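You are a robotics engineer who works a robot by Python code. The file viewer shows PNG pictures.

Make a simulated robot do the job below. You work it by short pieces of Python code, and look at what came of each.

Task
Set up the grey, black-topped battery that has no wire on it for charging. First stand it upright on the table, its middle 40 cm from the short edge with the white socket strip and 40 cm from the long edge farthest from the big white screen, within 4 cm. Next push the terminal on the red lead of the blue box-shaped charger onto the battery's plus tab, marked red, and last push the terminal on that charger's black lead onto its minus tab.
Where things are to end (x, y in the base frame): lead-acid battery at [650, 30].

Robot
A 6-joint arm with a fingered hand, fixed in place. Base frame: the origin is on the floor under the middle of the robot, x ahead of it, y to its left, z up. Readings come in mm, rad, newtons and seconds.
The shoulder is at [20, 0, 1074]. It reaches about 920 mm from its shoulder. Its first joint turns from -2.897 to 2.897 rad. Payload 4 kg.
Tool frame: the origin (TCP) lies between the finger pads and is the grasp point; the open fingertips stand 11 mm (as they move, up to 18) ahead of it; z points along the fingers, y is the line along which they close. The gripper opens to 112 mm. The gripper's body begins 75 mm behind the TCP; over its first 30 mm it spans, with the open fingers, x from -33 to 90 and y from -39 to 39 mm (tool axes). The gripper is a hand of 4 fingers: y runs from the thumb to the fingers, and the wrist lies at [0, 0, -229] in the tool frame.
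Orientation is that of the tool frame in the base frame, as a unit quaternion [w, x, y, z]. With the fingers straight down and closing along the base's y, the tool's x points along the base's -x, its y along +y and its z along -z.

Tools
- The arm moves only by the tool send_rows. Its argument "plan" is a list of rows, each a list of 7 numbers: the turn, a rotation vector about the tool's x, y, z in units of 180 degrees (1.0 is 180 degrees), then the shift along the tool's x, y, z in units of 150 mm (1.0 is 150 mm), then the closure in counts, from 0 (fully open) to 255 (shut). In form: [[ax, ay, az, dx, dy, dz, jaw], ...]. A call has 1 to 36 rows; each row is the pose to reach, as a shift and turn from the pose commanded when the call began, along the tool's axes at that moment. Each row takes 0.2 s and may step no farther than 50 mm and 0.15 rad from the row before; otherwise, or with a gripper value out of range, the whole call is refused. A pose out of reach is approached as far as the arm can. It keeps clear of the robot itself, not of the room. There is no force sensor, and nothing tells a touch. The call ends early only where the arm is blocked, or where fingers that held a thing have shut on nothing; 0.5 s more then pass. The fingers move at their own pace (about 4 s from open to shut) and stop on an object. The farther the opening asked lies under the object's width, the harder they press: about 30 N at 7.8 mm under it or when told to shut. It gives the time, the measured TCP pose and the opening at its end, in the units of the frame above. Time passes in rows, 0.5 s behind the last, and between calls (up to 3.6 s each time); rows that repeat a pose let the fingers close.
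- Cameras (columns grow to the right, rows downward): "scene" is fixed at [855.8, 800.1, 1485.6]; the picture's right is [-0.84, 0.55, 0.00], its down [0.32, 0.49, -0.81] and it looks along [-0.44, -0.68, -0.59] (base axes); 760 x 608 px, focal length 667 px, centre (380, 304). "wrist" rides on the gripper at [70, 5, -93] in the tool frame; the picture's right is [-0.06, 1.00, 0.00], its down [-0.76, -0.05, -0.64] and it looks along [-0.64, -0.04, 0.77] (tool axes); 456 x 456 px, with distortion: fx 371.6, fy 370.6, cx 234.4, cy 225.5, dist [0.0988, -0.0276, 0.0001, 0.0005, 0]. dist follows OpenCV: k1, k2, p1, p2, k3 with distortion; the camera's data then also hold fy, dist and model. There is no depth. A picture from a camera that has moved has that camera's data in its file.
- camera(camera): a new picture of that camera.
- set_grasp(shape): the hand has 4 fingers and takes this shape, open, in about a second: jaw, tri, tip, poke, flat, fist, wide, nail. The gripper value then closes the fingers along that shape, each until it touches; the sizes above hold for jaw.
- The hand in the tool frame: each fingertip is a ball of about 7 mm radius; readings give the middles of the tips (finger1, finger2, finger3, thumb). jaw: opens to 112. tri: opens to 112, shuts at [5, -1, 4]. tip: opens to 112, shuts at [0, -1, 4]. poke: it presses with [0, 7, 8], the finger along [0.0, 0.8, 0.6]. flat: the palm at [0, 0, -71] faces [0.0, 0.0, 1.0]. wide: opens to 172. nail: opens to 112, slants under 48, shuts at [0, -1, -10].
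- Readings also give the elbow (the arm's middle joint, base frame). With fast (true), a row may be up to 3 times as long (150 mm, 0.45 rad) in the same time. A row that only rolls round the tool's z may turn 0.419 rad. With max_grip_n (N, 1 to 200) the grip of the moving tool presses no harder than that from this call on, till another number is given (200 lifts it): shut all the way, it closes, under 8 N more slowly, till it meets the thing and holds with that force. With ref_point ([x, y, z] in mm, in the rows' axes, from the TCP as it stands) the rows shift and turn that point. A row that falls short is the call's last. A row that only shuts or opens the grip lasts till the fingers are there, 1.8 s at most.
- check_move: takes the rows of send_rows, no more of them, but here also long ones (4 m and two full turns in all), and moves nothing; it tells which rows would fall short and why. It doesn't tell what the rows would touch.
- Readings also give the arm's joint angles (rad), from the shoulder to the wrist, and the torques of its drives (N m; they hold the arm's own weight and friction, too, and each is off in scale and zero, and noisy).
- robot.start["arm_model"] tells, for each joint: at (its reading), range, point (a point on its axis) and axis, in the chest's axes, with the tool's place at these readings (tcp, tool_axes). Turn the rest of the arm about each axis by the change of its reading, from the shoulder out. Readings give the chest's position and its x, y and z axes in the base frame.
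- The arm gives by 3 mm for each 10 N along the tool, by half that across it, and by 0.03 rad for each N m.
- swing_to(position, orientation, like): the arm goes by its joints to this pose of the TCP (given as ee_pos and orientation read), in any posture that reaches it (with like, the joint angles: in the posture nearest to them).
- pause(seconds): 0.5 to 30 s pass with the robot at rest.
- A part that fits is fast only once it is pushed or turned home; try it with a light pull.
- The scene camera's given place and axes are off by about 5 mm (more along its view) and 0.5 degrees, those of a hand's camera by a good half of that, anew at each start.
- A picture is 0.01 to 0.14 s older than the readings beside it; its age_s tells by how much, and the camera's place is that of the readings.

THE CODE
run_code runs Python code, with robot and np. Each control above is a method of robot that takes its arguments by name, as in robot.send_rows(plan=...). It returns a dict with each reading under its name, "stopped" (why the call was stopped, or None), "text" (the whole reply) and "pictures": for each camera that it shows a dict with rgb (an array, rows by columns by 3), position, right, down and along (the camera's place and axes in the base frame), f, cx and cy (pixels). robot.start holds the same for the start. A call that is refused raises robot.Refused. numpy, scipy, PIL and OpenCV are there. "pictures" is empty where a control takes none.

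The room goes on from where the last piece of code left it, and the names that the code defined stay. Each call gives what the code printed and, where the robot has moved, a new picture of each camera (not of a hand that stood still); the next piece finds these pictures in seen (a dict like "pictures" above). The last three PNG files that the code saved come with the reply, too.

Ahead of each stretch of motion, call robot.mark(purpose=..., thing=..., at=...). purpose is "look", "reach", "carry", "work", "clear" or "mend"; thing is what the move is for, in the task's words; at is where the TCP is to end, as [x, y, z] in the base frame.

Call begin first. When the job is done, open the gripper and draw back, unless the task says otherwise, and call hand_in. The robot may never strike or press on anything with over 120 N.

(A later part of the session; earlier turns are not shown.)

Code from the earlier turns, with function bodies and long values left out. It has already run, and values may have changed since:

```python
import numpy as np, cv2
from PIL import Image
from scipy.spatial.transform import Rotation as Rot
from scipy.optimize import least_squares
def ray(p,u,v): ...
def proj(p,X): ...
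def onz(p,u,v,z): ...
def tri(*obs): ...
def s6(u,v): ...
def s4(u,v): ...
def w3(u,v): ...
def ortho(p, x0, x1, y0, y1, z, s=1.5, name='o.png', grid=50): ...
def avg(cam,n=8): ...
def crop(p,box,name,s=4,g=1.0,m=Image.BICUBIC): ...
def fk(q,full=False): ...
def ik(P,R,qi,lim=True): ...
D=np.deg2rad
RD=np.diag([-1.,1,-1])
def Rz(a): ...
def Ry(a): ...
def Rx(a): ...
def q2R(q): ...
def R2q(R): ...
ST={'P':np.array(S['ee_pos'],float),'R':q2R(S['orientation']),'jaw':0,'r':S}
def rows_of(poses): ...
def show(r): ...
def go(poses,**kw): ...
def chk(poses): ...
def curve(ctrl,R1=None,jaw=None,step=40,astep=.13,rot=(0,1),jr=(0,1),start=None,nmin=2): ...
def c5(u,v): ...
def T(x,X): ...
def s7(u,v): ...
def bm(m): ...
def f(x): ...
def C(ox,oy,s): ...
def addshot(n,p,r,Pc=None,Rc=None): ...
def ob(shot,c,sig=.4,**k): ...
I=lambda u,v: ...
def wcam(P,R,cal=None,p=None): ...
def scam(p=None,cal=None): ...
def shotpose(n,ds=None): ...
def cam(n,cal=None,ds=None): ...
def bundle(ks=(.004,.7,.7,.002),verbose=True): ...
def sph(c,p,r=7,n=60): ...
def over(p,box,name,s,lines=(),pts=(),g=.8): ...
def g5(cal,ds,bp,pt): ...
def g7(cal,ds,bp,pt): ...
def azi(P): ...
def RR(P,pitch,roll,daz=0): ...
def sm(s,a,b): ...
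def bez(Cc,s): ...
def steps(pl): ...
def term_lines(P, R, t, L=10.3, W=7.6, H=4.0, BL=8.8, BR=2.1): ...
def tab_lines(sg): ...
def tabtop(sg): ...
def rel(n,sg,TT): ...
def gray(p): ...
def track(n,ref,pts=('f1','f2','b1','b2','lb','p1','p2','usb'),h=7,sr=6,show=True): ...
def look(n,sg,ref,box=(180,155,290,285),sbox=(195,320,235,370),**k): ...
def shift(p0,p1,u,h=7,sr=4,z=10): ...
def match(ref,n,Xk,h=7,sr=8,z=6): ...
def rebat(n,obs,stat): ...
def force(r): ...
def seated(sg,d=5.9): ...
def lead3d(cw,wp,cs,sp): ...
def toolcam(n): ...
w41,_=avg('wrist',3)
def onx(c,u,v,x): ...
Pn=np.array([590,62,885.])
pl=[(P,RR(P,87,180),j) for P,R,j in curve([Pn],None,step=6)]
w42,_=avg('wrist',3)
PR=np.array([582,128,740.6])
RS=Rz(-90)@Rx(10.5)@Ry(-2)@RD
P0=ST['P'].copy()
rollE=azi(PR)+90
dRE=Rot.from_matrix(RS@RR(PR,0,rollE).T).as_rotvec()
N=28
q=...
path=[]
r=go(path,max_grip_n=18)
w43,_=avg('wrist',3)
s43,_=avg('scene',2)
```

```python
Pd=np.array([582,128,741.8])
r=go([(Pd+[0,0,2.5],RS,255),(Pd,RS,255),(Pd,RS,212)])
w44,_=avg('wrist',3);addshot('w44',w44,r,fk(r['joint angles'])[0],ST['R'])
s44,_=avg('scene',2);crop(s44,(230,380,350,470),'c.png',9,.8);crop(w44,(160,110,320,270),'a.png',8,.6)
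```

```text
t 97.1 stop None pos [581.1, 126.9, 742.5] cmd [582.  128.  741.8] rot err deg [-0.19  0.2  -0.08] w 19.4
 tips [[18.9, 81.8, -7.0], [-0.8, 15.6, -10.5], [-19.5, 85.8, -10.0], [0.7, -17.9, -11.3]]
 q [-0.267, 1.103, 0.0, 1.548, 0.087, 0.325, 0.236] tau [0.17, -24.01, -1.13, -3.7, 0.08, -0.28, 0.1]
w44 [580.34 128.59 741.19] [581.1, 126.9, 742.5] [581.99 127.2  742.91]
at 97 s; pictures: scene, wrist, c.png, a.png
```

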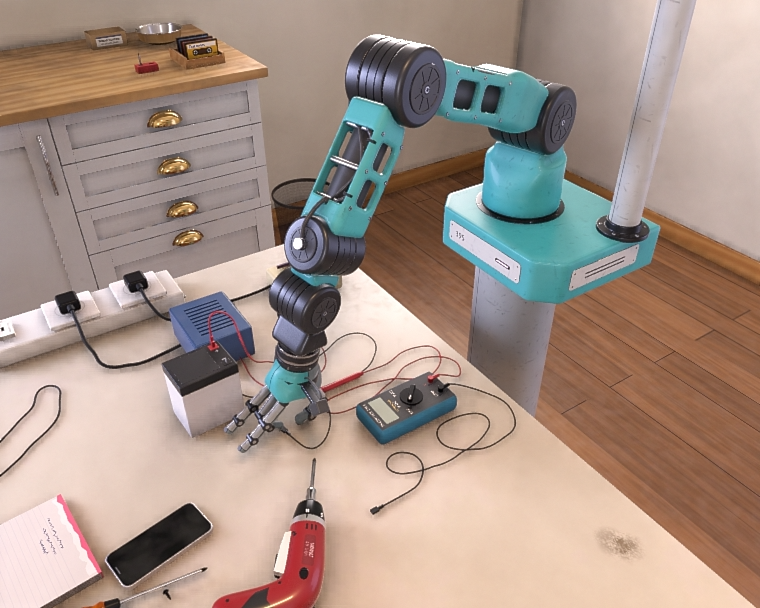

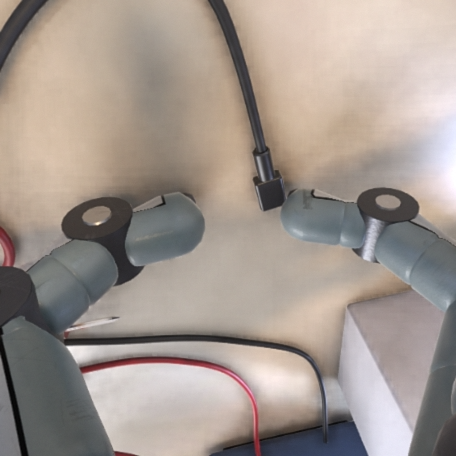

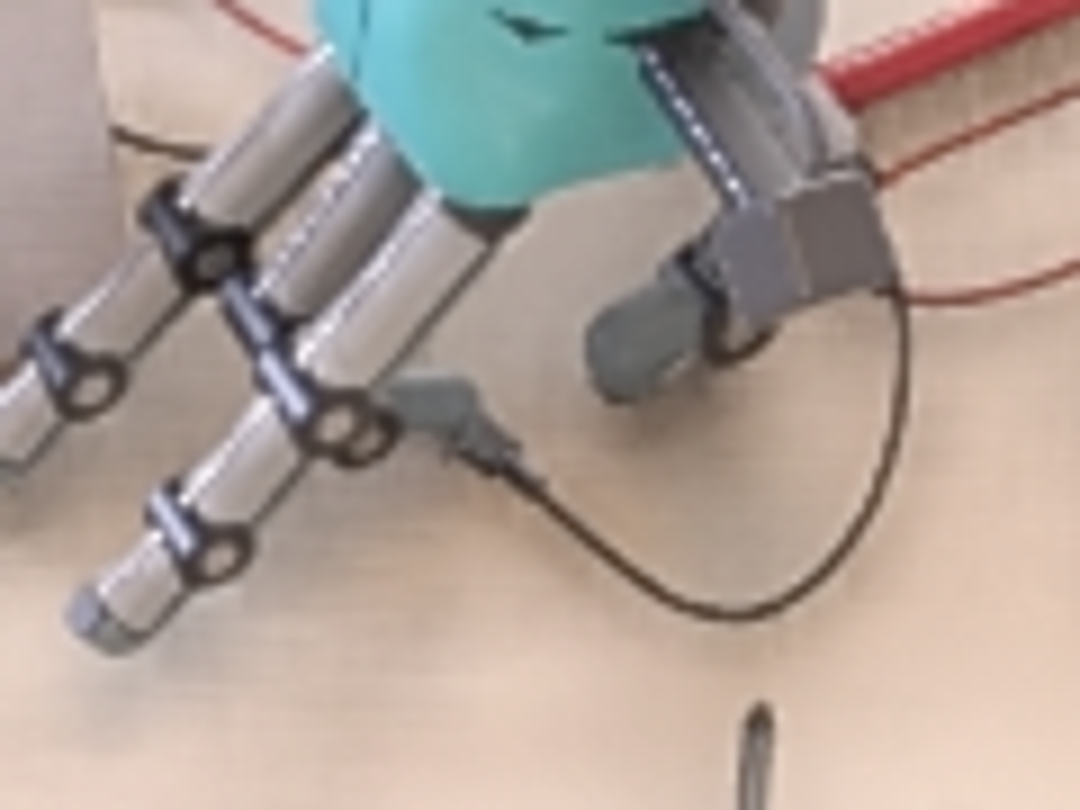

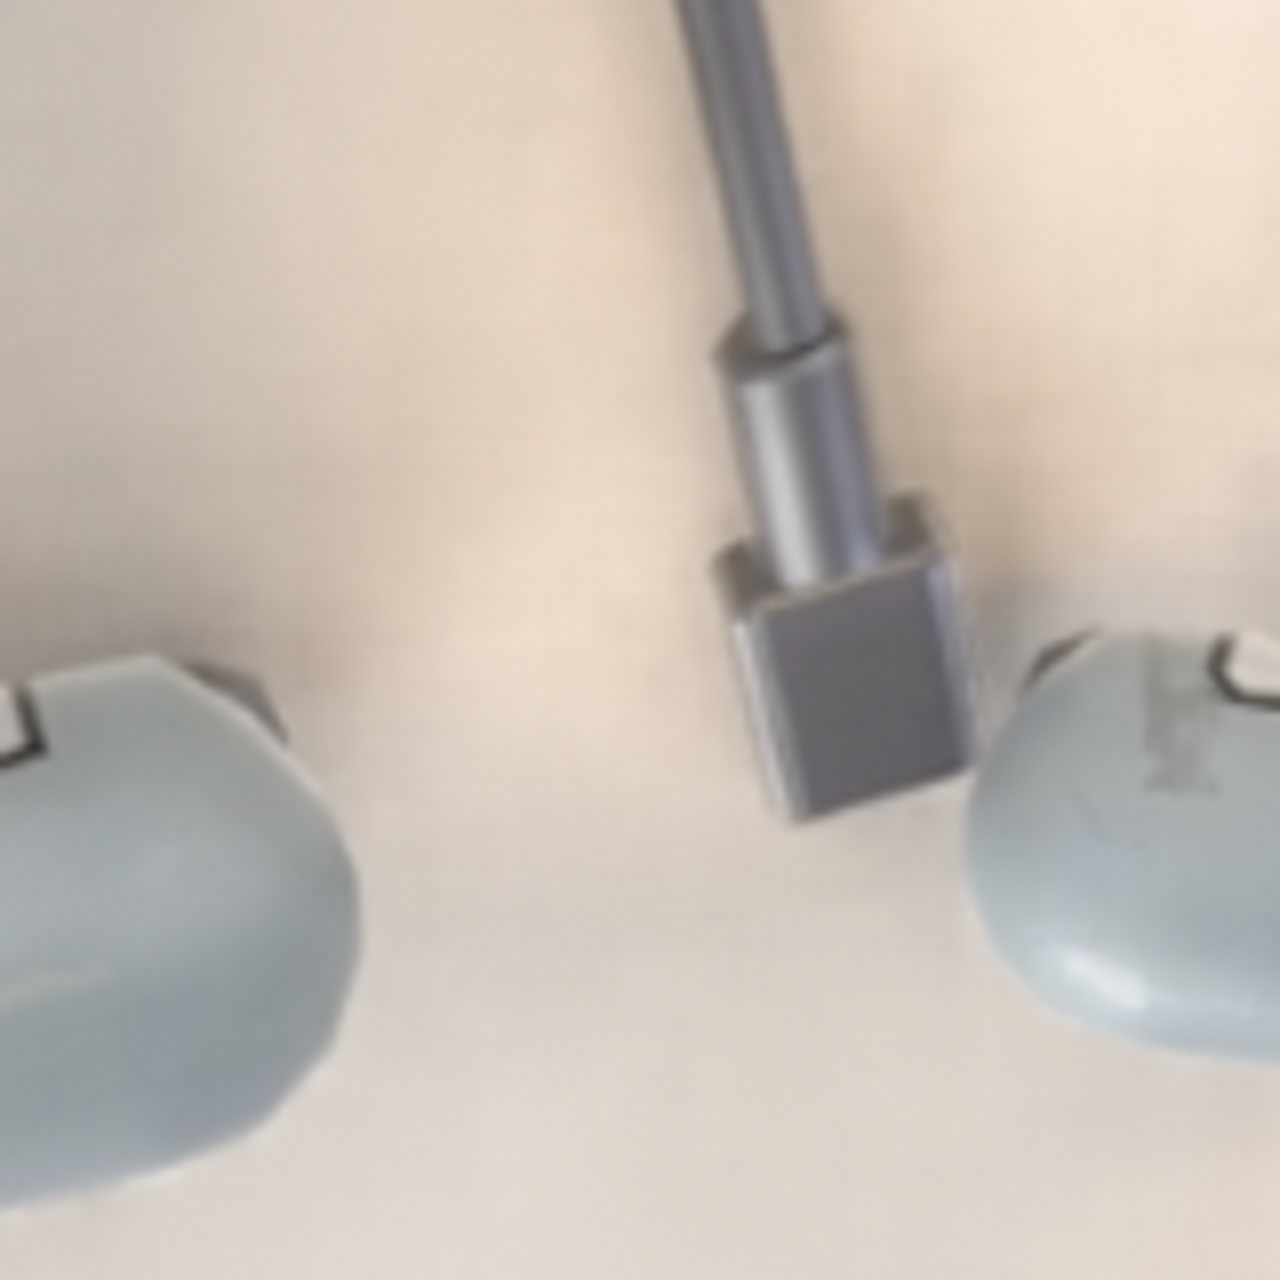

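```python
c=cam('w44');a=C(160,110,8);P,R=shotpose('w44')
fl,fr,tb,rl,rr=[onz(c,*a(*u),z) for u,z in (((788,830),743.65),((978,772),743.65),((785,372),743.9),((712,552),739.8),((918,490),739.8))];m=(fl+fr)/2
yaw=np.rad2deg(np.arctan2(*(m-tb)[1::-1]));print(P,fl,fr,tb,rl,rr,yaw)
RK=Rz(yaw)@Rx(.5)@Ry(-2)@RD
off=ST['P']-P;Pg=np.array([*m[:2],741.7])-RK@[-7.7,-.9,-3.7];print(Pg,off,Pg+RK@[-19,85,-9])
Pt=np.array([*(Pg+off*.7)[:2],741.])
robot.mark(purpose='mend',thing='terminal on the black lead',at=Pg.tolist())
r=go(curve([Pt+[0,0,2],Pt],RK,step=4,astep=.06))
w45,_=avg('wrist',4);addshot('w45',w45,r,fk(r['joint angles'])[0],ST['R'])
crop(w45,(160,110,320,270),'a.png',8,.6)
```

```text
[581.15 127.57 742.2 ] [585.52 121.33 743.65] [592.68 122.54 743.65] [585.75 140.86 743.9 ] [583.89 131.44 739.8 ] [591.37 132.63 739.8 ] -79.96581829606438
[588.7  129.55 737.74] [ 0.85  0.43 -0.4 ] [675.57 125.95 748.14]
t 98.9 stop None pos [588.9, 129.9, 743.0] cmd [589.3  129.85 741.  ] rot err deg [ 0.33  0.05 -0.21] w 19.1
 tips [[18.6, 83.2, -7.8], [-0.8, 15.6, -10.5], [-19.5, 85.8, -10.0], [0.0, -16.1, -10.3]]
 q [-0.241, 1.171, 0.0, 1.332, 0.038, 0.632, 0.045] tau [-0.05, -24.43, -1.06, -4.57, -0.04, -0.06, 0.03]
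w45 [588.08 130.36 742.27] [588.9, 129.9, 743.0] [588.92 129.55 742.45]
at 99 s; pictures: scene, wrist, a.png
```

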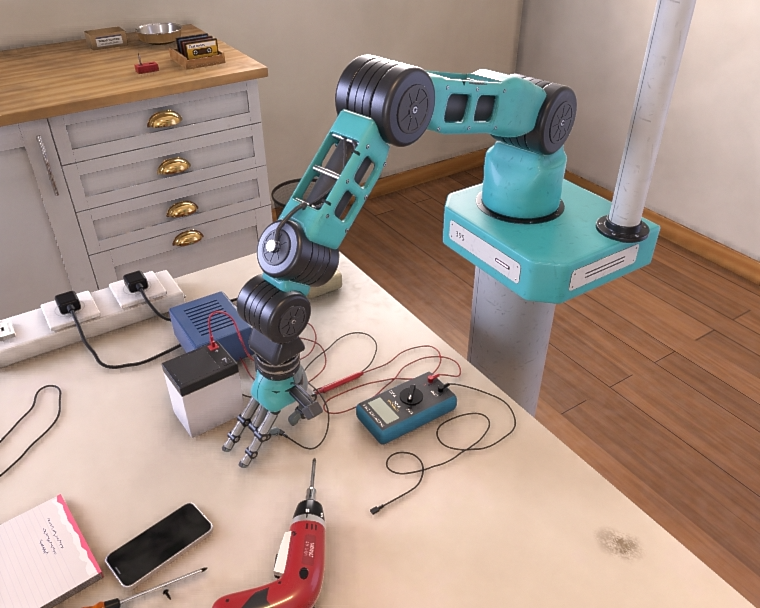

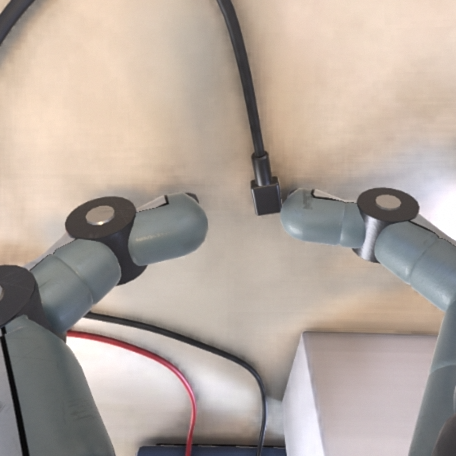

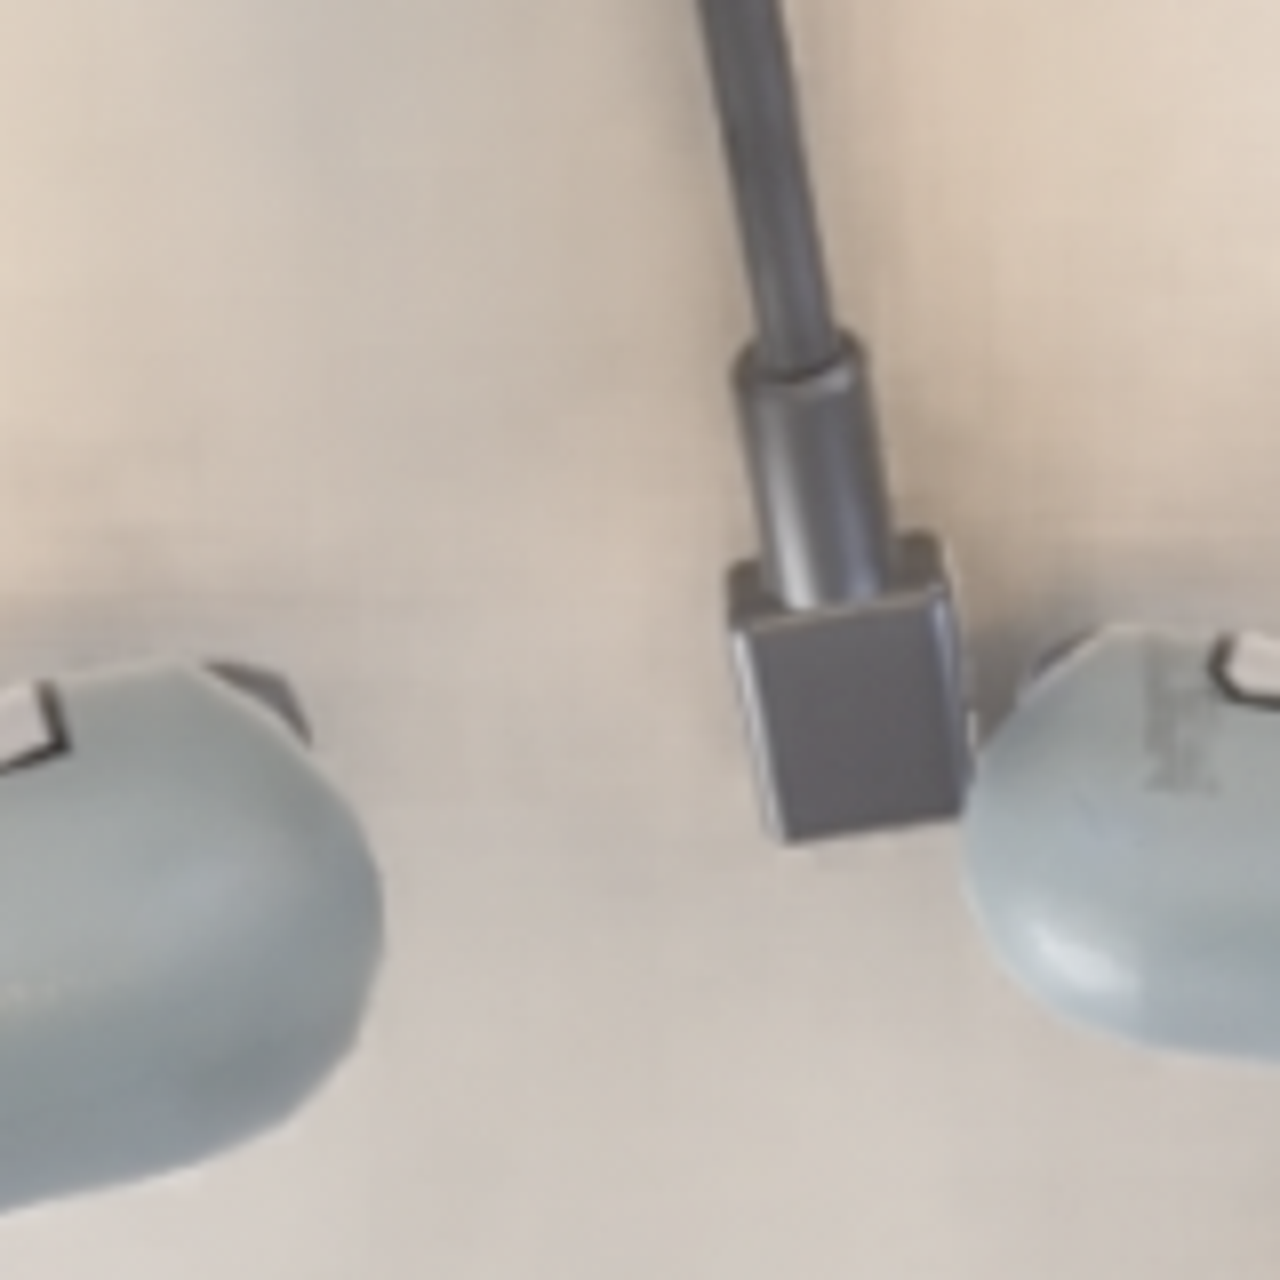

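```python
w46,ps=avg('wrist',4);addshot('w46',w46,r,fk(r['joint angles'])[0],ST['R'])
print([shift(w45,p,(262.,170.),12,14) for p in ps])
crop(w46,(160,110,320,270),'a.png',8,.6)
s46,_=avg('scene',2);crop(s46,(230,380,350,470),'c.png',9,.8)
```

```text
w46 [588.08 130.36 742.27] [588.9, 129.9, 743.0] [588.92 129.55 742.45]
[[0.0, 0.0], [0.0, 0.0], [0.0, 0.0], [0.0, 0.0]]
at 99 s; pictures: a.png, c.png
```

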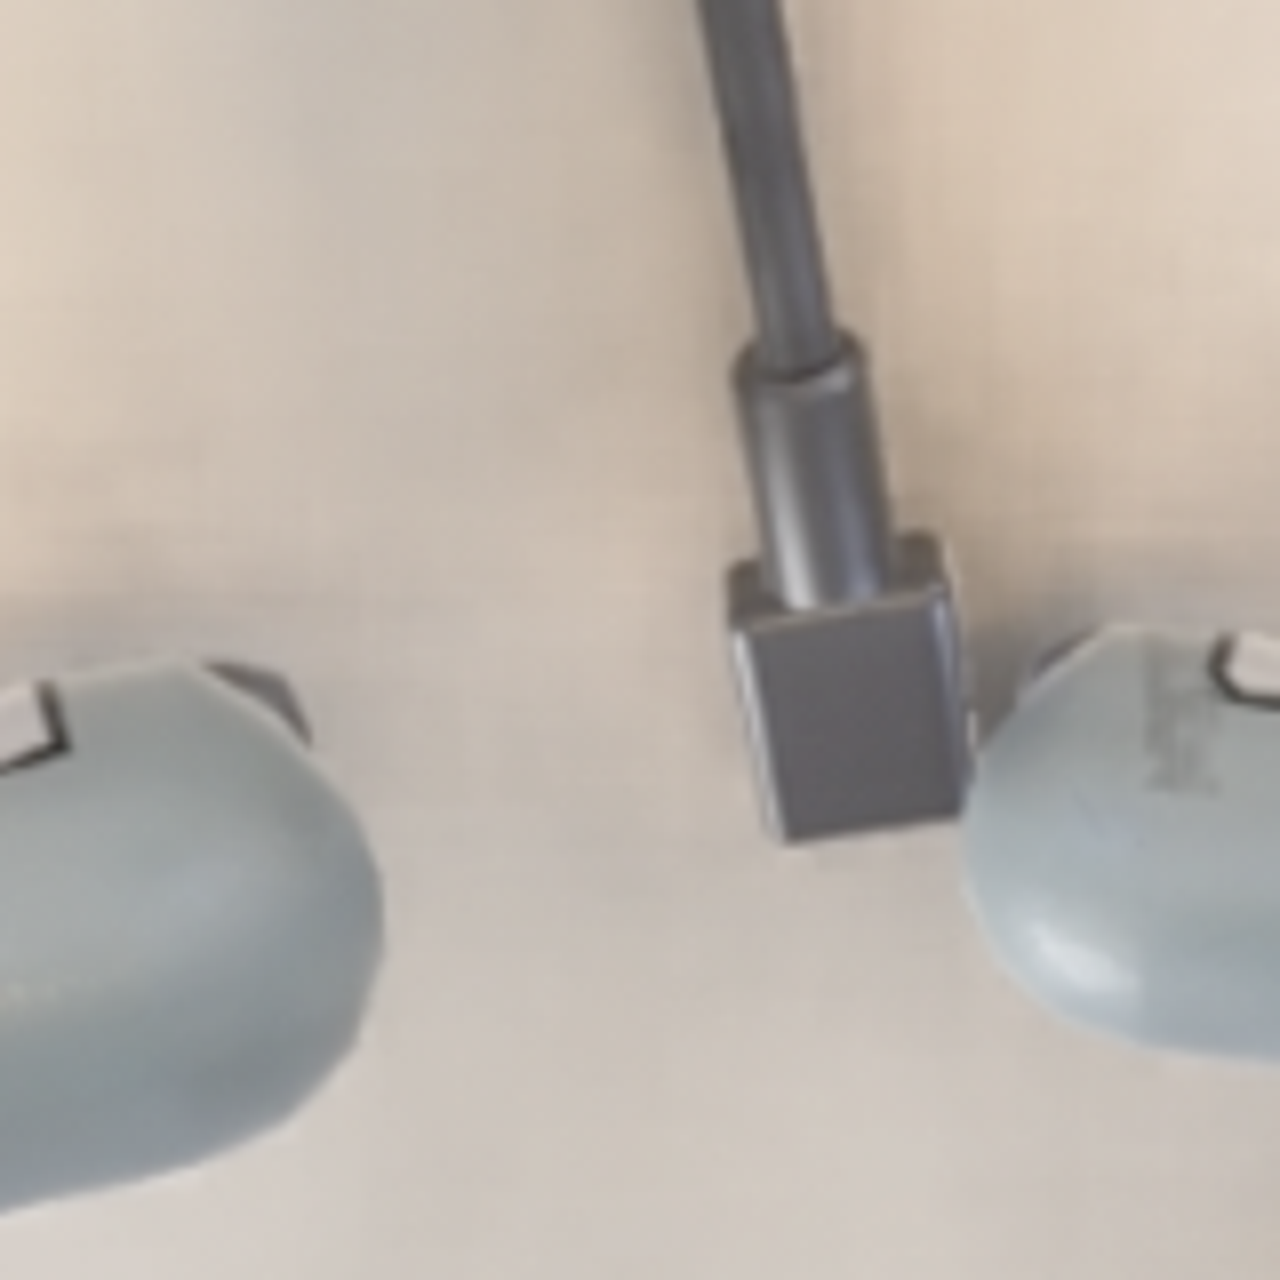

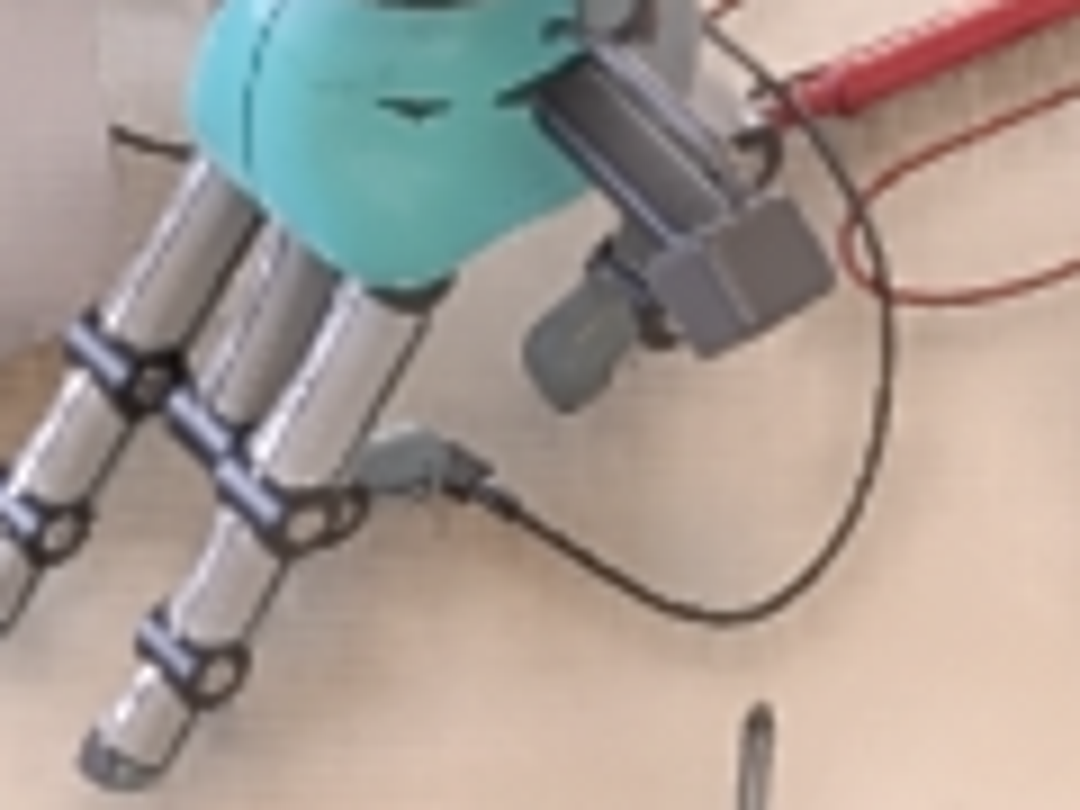

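```python
c=cam('w46');a=C(160,110,8);P,R=shotpose('w46');b=C(230,380,9)
for u,v in (((733,628),(495,468)),((800,375),(517,513))):
    X,e=tri((c,*a(*u)),(scam(s46),*b(*v)));print(X,e,R.T@(X-P))
# PnP of the body, with sizes from pictures where it lay on the table
def body(t,L,W,H,BL): 
    M=np.array([[0,-W/2,-H/2],[0,W/2,-H/2],[L,-W/2,H/2],[L,W/2,H/2],[L,-W/2,-H/2],[L,W/2,-H/2],[L+BL,0,-2.2]])
    return Rot.from_rotvec(D(t[3:6])).apply(M)+t[:3]
U36=np.array([a(*u) for u in [(570,881),(778,869),(555,598),(768,584),(553,655),(773,642),(648,435)]])
P6,R6=shotpose('w36')
def f(x):
    X=body(x[:6],*x[6:])@R6.T+P6;return np.r_[(proj(cam('w36'),X)-U36).ravel(),(X[:,2]-[743.65,743.65,739.7,739.7,743.65,743.65,743.9])*3]
s=least_squares(f,[-7,0,0,0,2,0,10.3,7.6,4,8.8]);print(s.x,np.abs(s.fun).max());dims=s.x[6:]
U=np.array([a(*u) for u in [(775,847),(980,815),(728,563),(938,530),(731,630),(950,592),(803,393)]])
for z in (0.8,-1,-2,-3,-4):
    s=least_squares(lambda x:np.r_[(proj(c,body(x,*dims)@R.T+P)-U).ravel(),(x[2]-z)*10],[-7,7,z,0,2,-5]);print(s.x,s.cost)
tp=np.array(r['fingertips'])@R.T+P;cs=scam(s46)
over(cs,(262,412,302,447),'c.png',28,term_lines(P,R,np.array([-6.8,7,.8,0,2,-6]))+[sph(t,cs) for t in tp],g=.7)
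```

```text
[590.81 133.66 742.79] [0.5, 0.5] [ 3.29  2.79 -0.3 ]
[591.74 142.83 740.86] [0.6, 0.6] [12.22  5.26  1.38]
[-6.88  0.34  0.04  0.23  1.54  0.13 10.12  7.56  3.77  8.86] 0.46902823496833435
[-5.97  7.77  0.8   0.09  1.8  -7.26] 0.1668467824052326
[-4.59  7.64 -0.99  0.18  3.16 -7.22] 0.8210610835947723
[-3.82  7.57 -1.99  0.23  3.92 -7.2 ] 1.6133666737733234
[-3.05  7.5  -2.99  0.28  4.67 -7.18] 2.7354577996502627
[-2.28  7.43 -3.98  0.33  5.41 -7.16] 4.207762586062021
at 99 s; pictures: c.png
```

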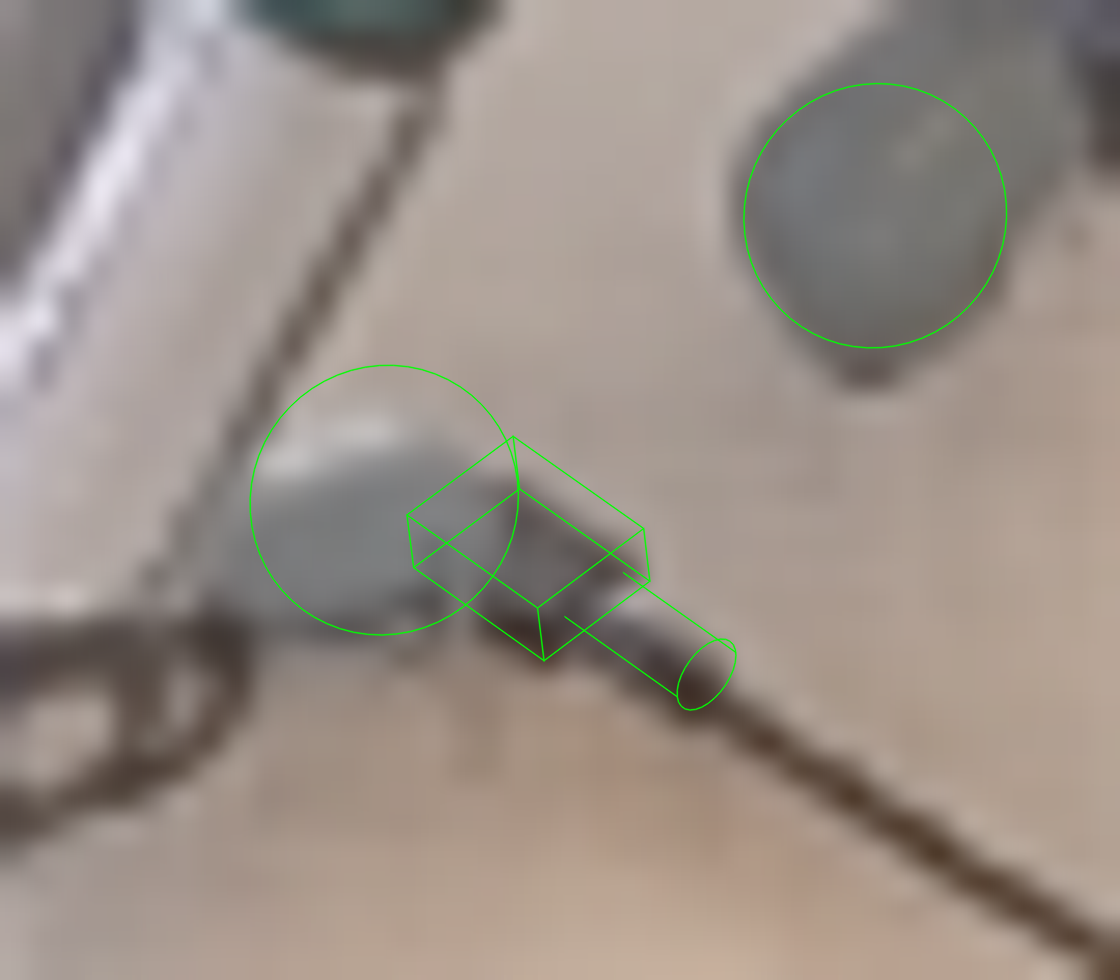

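```python
m=P+R@[-5.97,7.77,.8];ax=-(R@Rot.from_rotvec(D([.09,1.8,-7.26])).apply([1,0,0]));yaw=np.rad2deg(np.arctan2(ax[1],ax[0]))
RK=Rz(yaw)@Rx(.4)@Ry(-2)@RD
off=ST['P']-P;Pg=np.array([*m[:2],741.7])-RK@[-7.8,-1.2,-3.7];print(yaw,Pg,off)
Pt=np.array([*(Pg+off*.7)[:2],735.6])
pl=curve([Pt+[0,0,5.4]],RK,step=4,astep=.06)+[(Pt+[0,0,2.4],RK,212),(Pt,RK,212)]
r=go(pl)
w47,_=avg('wrist',4);addshot('w47',w47,r,fk(r['joint angles'])[0],ST['R'])
P,R=shotpose('w47');over(cam('w47'),(160,130,320,290),'a.png',8,term_lines(P,R,np.array([-7.7,-.9,-3.7,0,2,0])),g=.6)
```

```text
-72.85215141586869 [596.24 133.06 737.74] [ 0.67 -0.08 -1.57]
t 100.4 stop None pos [595.5, 133.5, 738.0] cmd [596.7 133.  735.6] rot err deg [-0.03  0.04  0.01] w 19.4
 tips [[19.5, 88.9, -11.9], [-0.8, 15.6, -10.5], [-19.5, 85.8, -10.0], [0.0, -16.1, -10.3]]
 q [-0.246, 1.199, 0.0, 1.285, 0.044, 0.653, -0.08] tau [-0.01, -23.71, -1.39, -4.33, 0.03, -0.08, 0.02]
w47 [595.38 133.01 735.74] [595.5, 133.5, 738.0] [595.2  132.64 736.04]
at 100 s; pictures: scene, wrist, a.png
```

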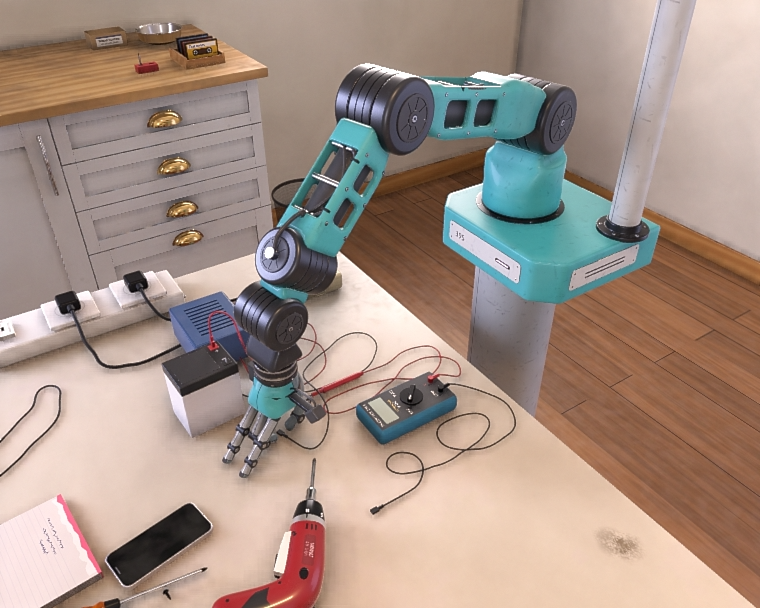

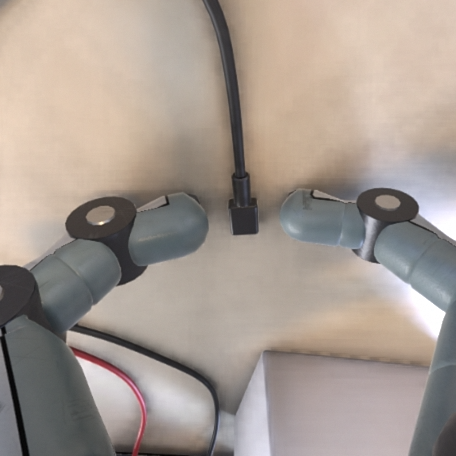

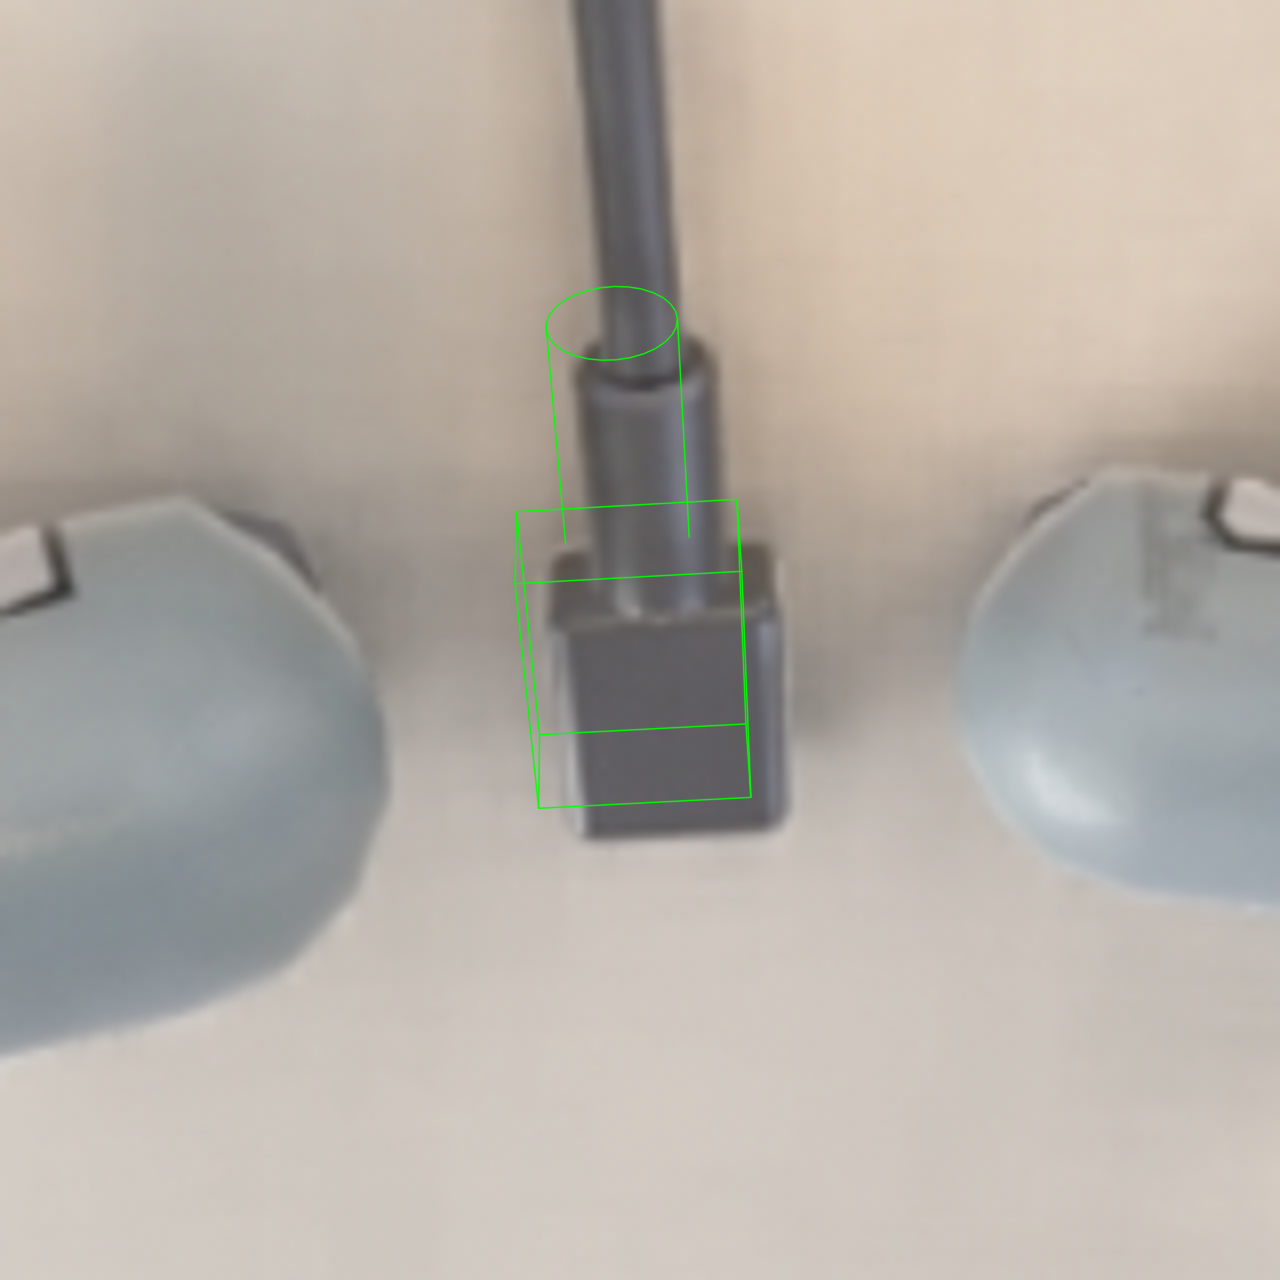

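```python
r=go([(ST['P'],RK,255)],max_grip_n=5)
robot.mark(purpose='carry',thing='terminal on the black lead',at=[638,50,860])
r=go([(ST['P']+[0,0,d],RK,255) for d in (6,14,22,30,38)],max_grip_n=15)
w48,_=avg('wrist',3);addshot('w48',w48,r,fk(r['joint angles'])[0],ST['R'])
P,R=shotpose('w48');c=cam('w48');over(c,(160,130,320,290),'a.png',8,term_lines(P,R,np.array([-7.7,-1.6,-3.2,0,2,0])),g=.6)
```

```text
t 101.9 stop None pos [596.5, 132.5, 737.0] cmd [596.7 133.  735.6] rot err deg [-0.01 -0.12 -0.05] w 4.3
 tips [[18.8, 83.9, -8.4], [0.8, 6.9, -9.7], [-18.8, 83.5, -7.4], [0.4, -10.1, -10.9]]
 q [-0.246, 1.197, 0.0, 1.286, 0.044, 0.646, -0.079] tau [-0.06, -22.99, -1.15, -2.75, -0.06, 0.27, 0.04]
t 103.4 stop None pos [596.1, 132.8, 774.1] cmd [596.7 133.  773.6] rot err deg [-0.06  0.2  -0.06] w 1.2
 tips [[19.0, 71.8, -0.3], [0.1, 7.1, -8.5], [-19.5, 70.9, 0.1], [0.4, -10.1, -10.9]]
 q [-0.246, 1.122, 0.0, 1.316, 0.047, 0.696, -0.082] tau [0.2, -24.55, -1.21, -5.18, 0.06, -0.1, 0.05]
w48 [595.1  134.19 774.87] [596.1, 132.8, 774.1] [596.34 132.42 774.69]
at 103 s; pictures: scene, wrist, a.png
```

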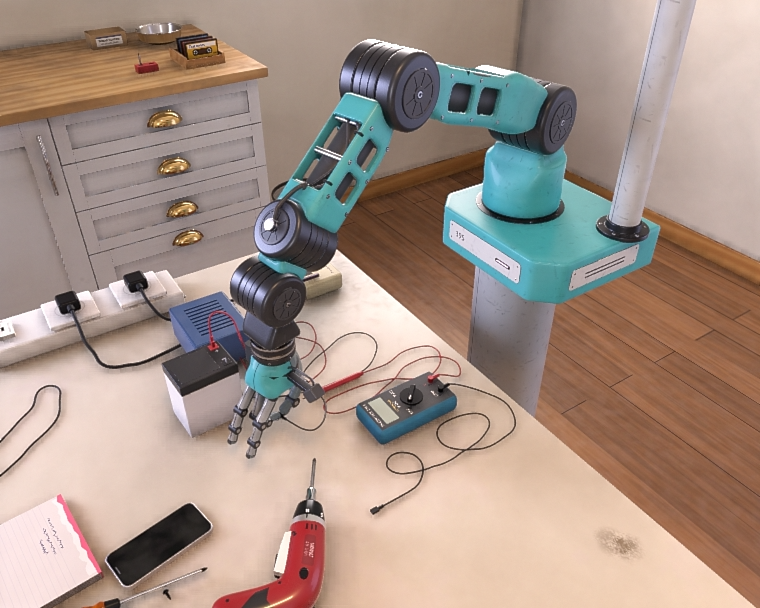

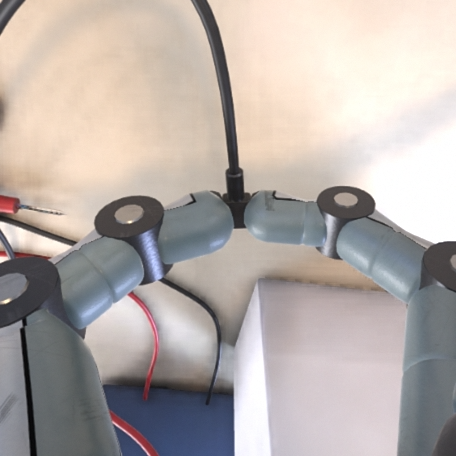

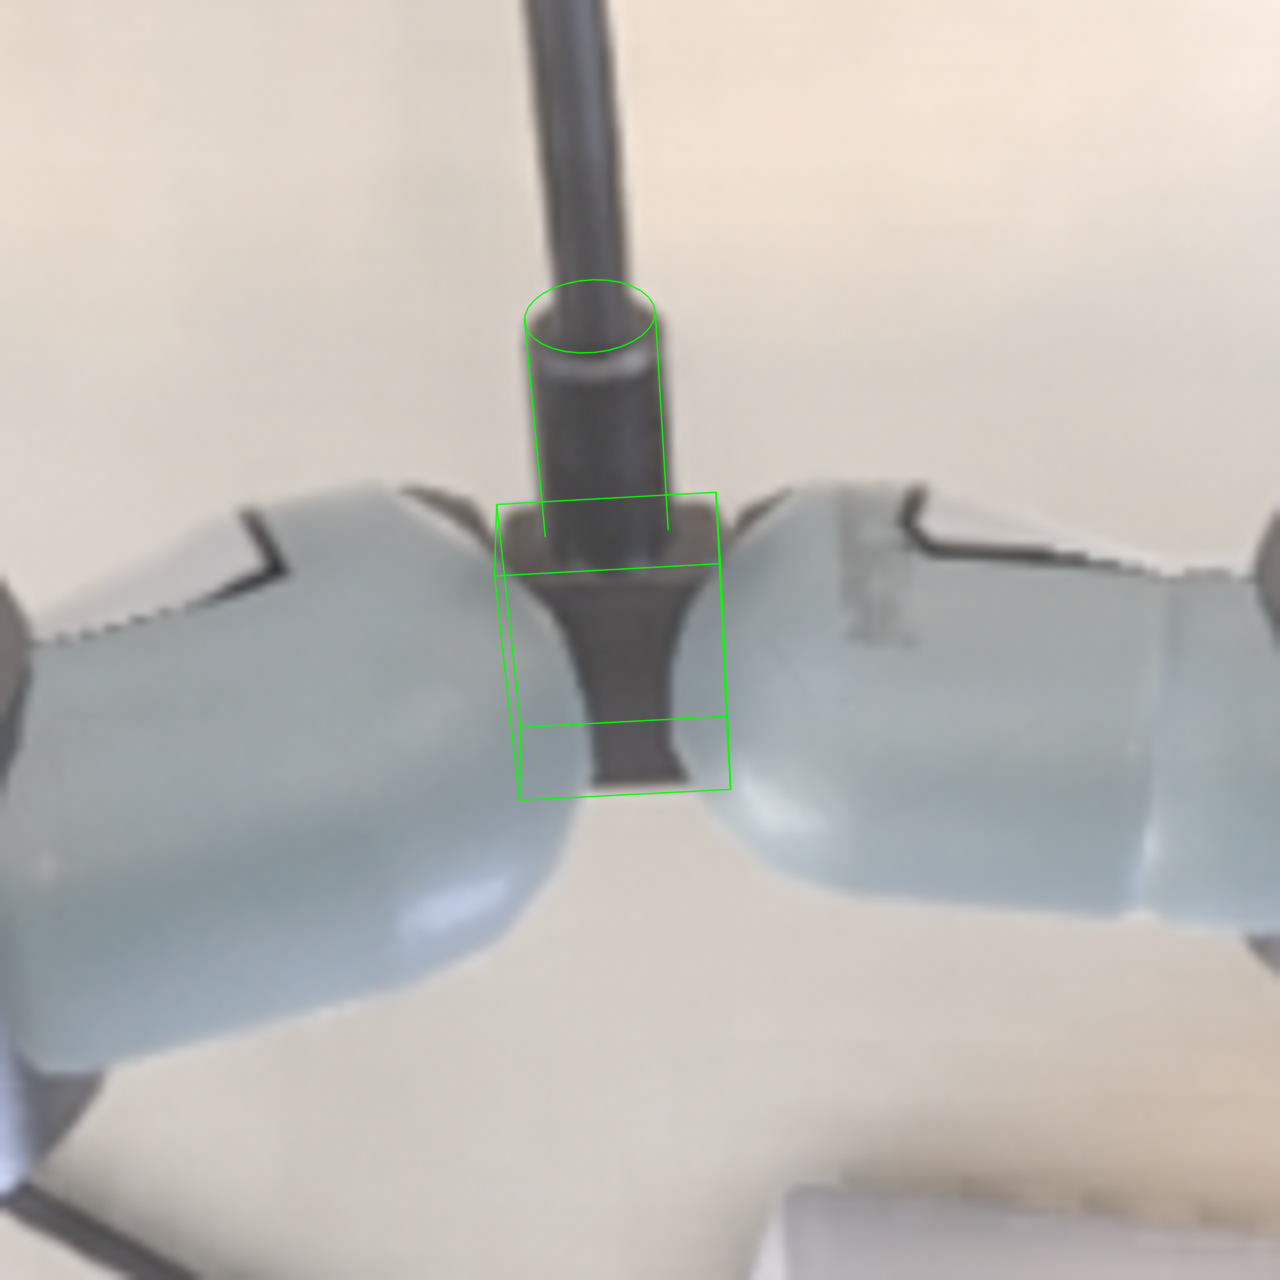

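```python
P0=ST['P'].copy();R0=ST['R'];roll0=azi(P0)-yaw
dR0=Rot.from_matrix(R0@RR(P0,0,roll0).T).as_rotvec();print(roll0,np.rad2deg(dR0))
N=28;path=[]
for i in range(1,N+1):
    s=i/N;P=bez([P0,(590,133,890),(560,125,910),(545,75,900),(582,58,880)],sm(s,0,1))
    path.append((P,Rot.from_rotvec(dR0*(1-sm(s,.1,.4))).as_matrix()@RR(P,85*sm(s,.15,.97),roll0+(180-roll0)*sm(s,.12,.92)),255))
print(steps(path))
for P,R,_ in path[1::3]: print(P,(P+R@[-19,71,0]),(P+R@[19,71,0]))
assert steps(path)[1]<.149
r=go(path)
w49,_=avg('wrist',3);addshot('w49',w49,r,fk(r['joint angles'])[0],ST['R'])
s49,_=avg('scene',2);crop(s49,(150,250,380,450),'c.png',6,.8);crop(w49,(190,40,456,456),'a.png',3,.6)
```

```text
85.72990077911685 [-1.79 -0.97 -0.01]
(np.float64(11.241928633738075), 0.1314421253995546)
[595.52 132.92 790.18] [668.95 135.74 791.34] [657.75 172.02 790.02]
[591.63 132.06 822.26] [665.05 130.26 825.  ] [656.17 167.19 823.95]
[584.78 128.99 853.96] [655.73 113.57 865.4 ] [653.7  151.51 866.02]
[575.91 122.12 878.18] [638.    88.48 898.57] [644.63 125.5  904.03]
[567.42 110.81 892.1 ] [613.48  58.8  916.08] [627.42  91.37 929.84]
[562.27  96.22 896.5 ] [589.76  30.47 914.47] [606.53  54.95 938.21]
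[562.57  81.15 894.24] [575.62   8.96 898.81] [590.16  23.61 930.71]
[568.32  68.72 888.71] [574.52  -3.85 878.89] [584.     1.99 915.22]
[576.9  60.8 882.9] [582.15 -10.05 864.04] [586.82  -9.55 901.75]
t 109.4 stop None pos [582.1, 58.8, 880.1] cmd [582.  58. 880.] rot err deg [ 0.02 -0.05  0.13] w 0.8
 tips [[18.5, 66.3, 2.8], [0.1, 7.1, -8.5], [-19.2, 65.9, 3.3], [-0.7, -10.0, -10.6]]
 q [-0.101, 1.141, 0.0, 2.229, -0.009, -1.716, 1.564] tau [0.38, -20.7, -0.7, -0.51, 0.0, -0.83, -0.08]
w49 [580.87  59.33 880.17] [582.1, 58.8, 880.1] [581.64  57.44 880.87]
at 109 s; pictures: scene, wrist, c.png, a.png
```

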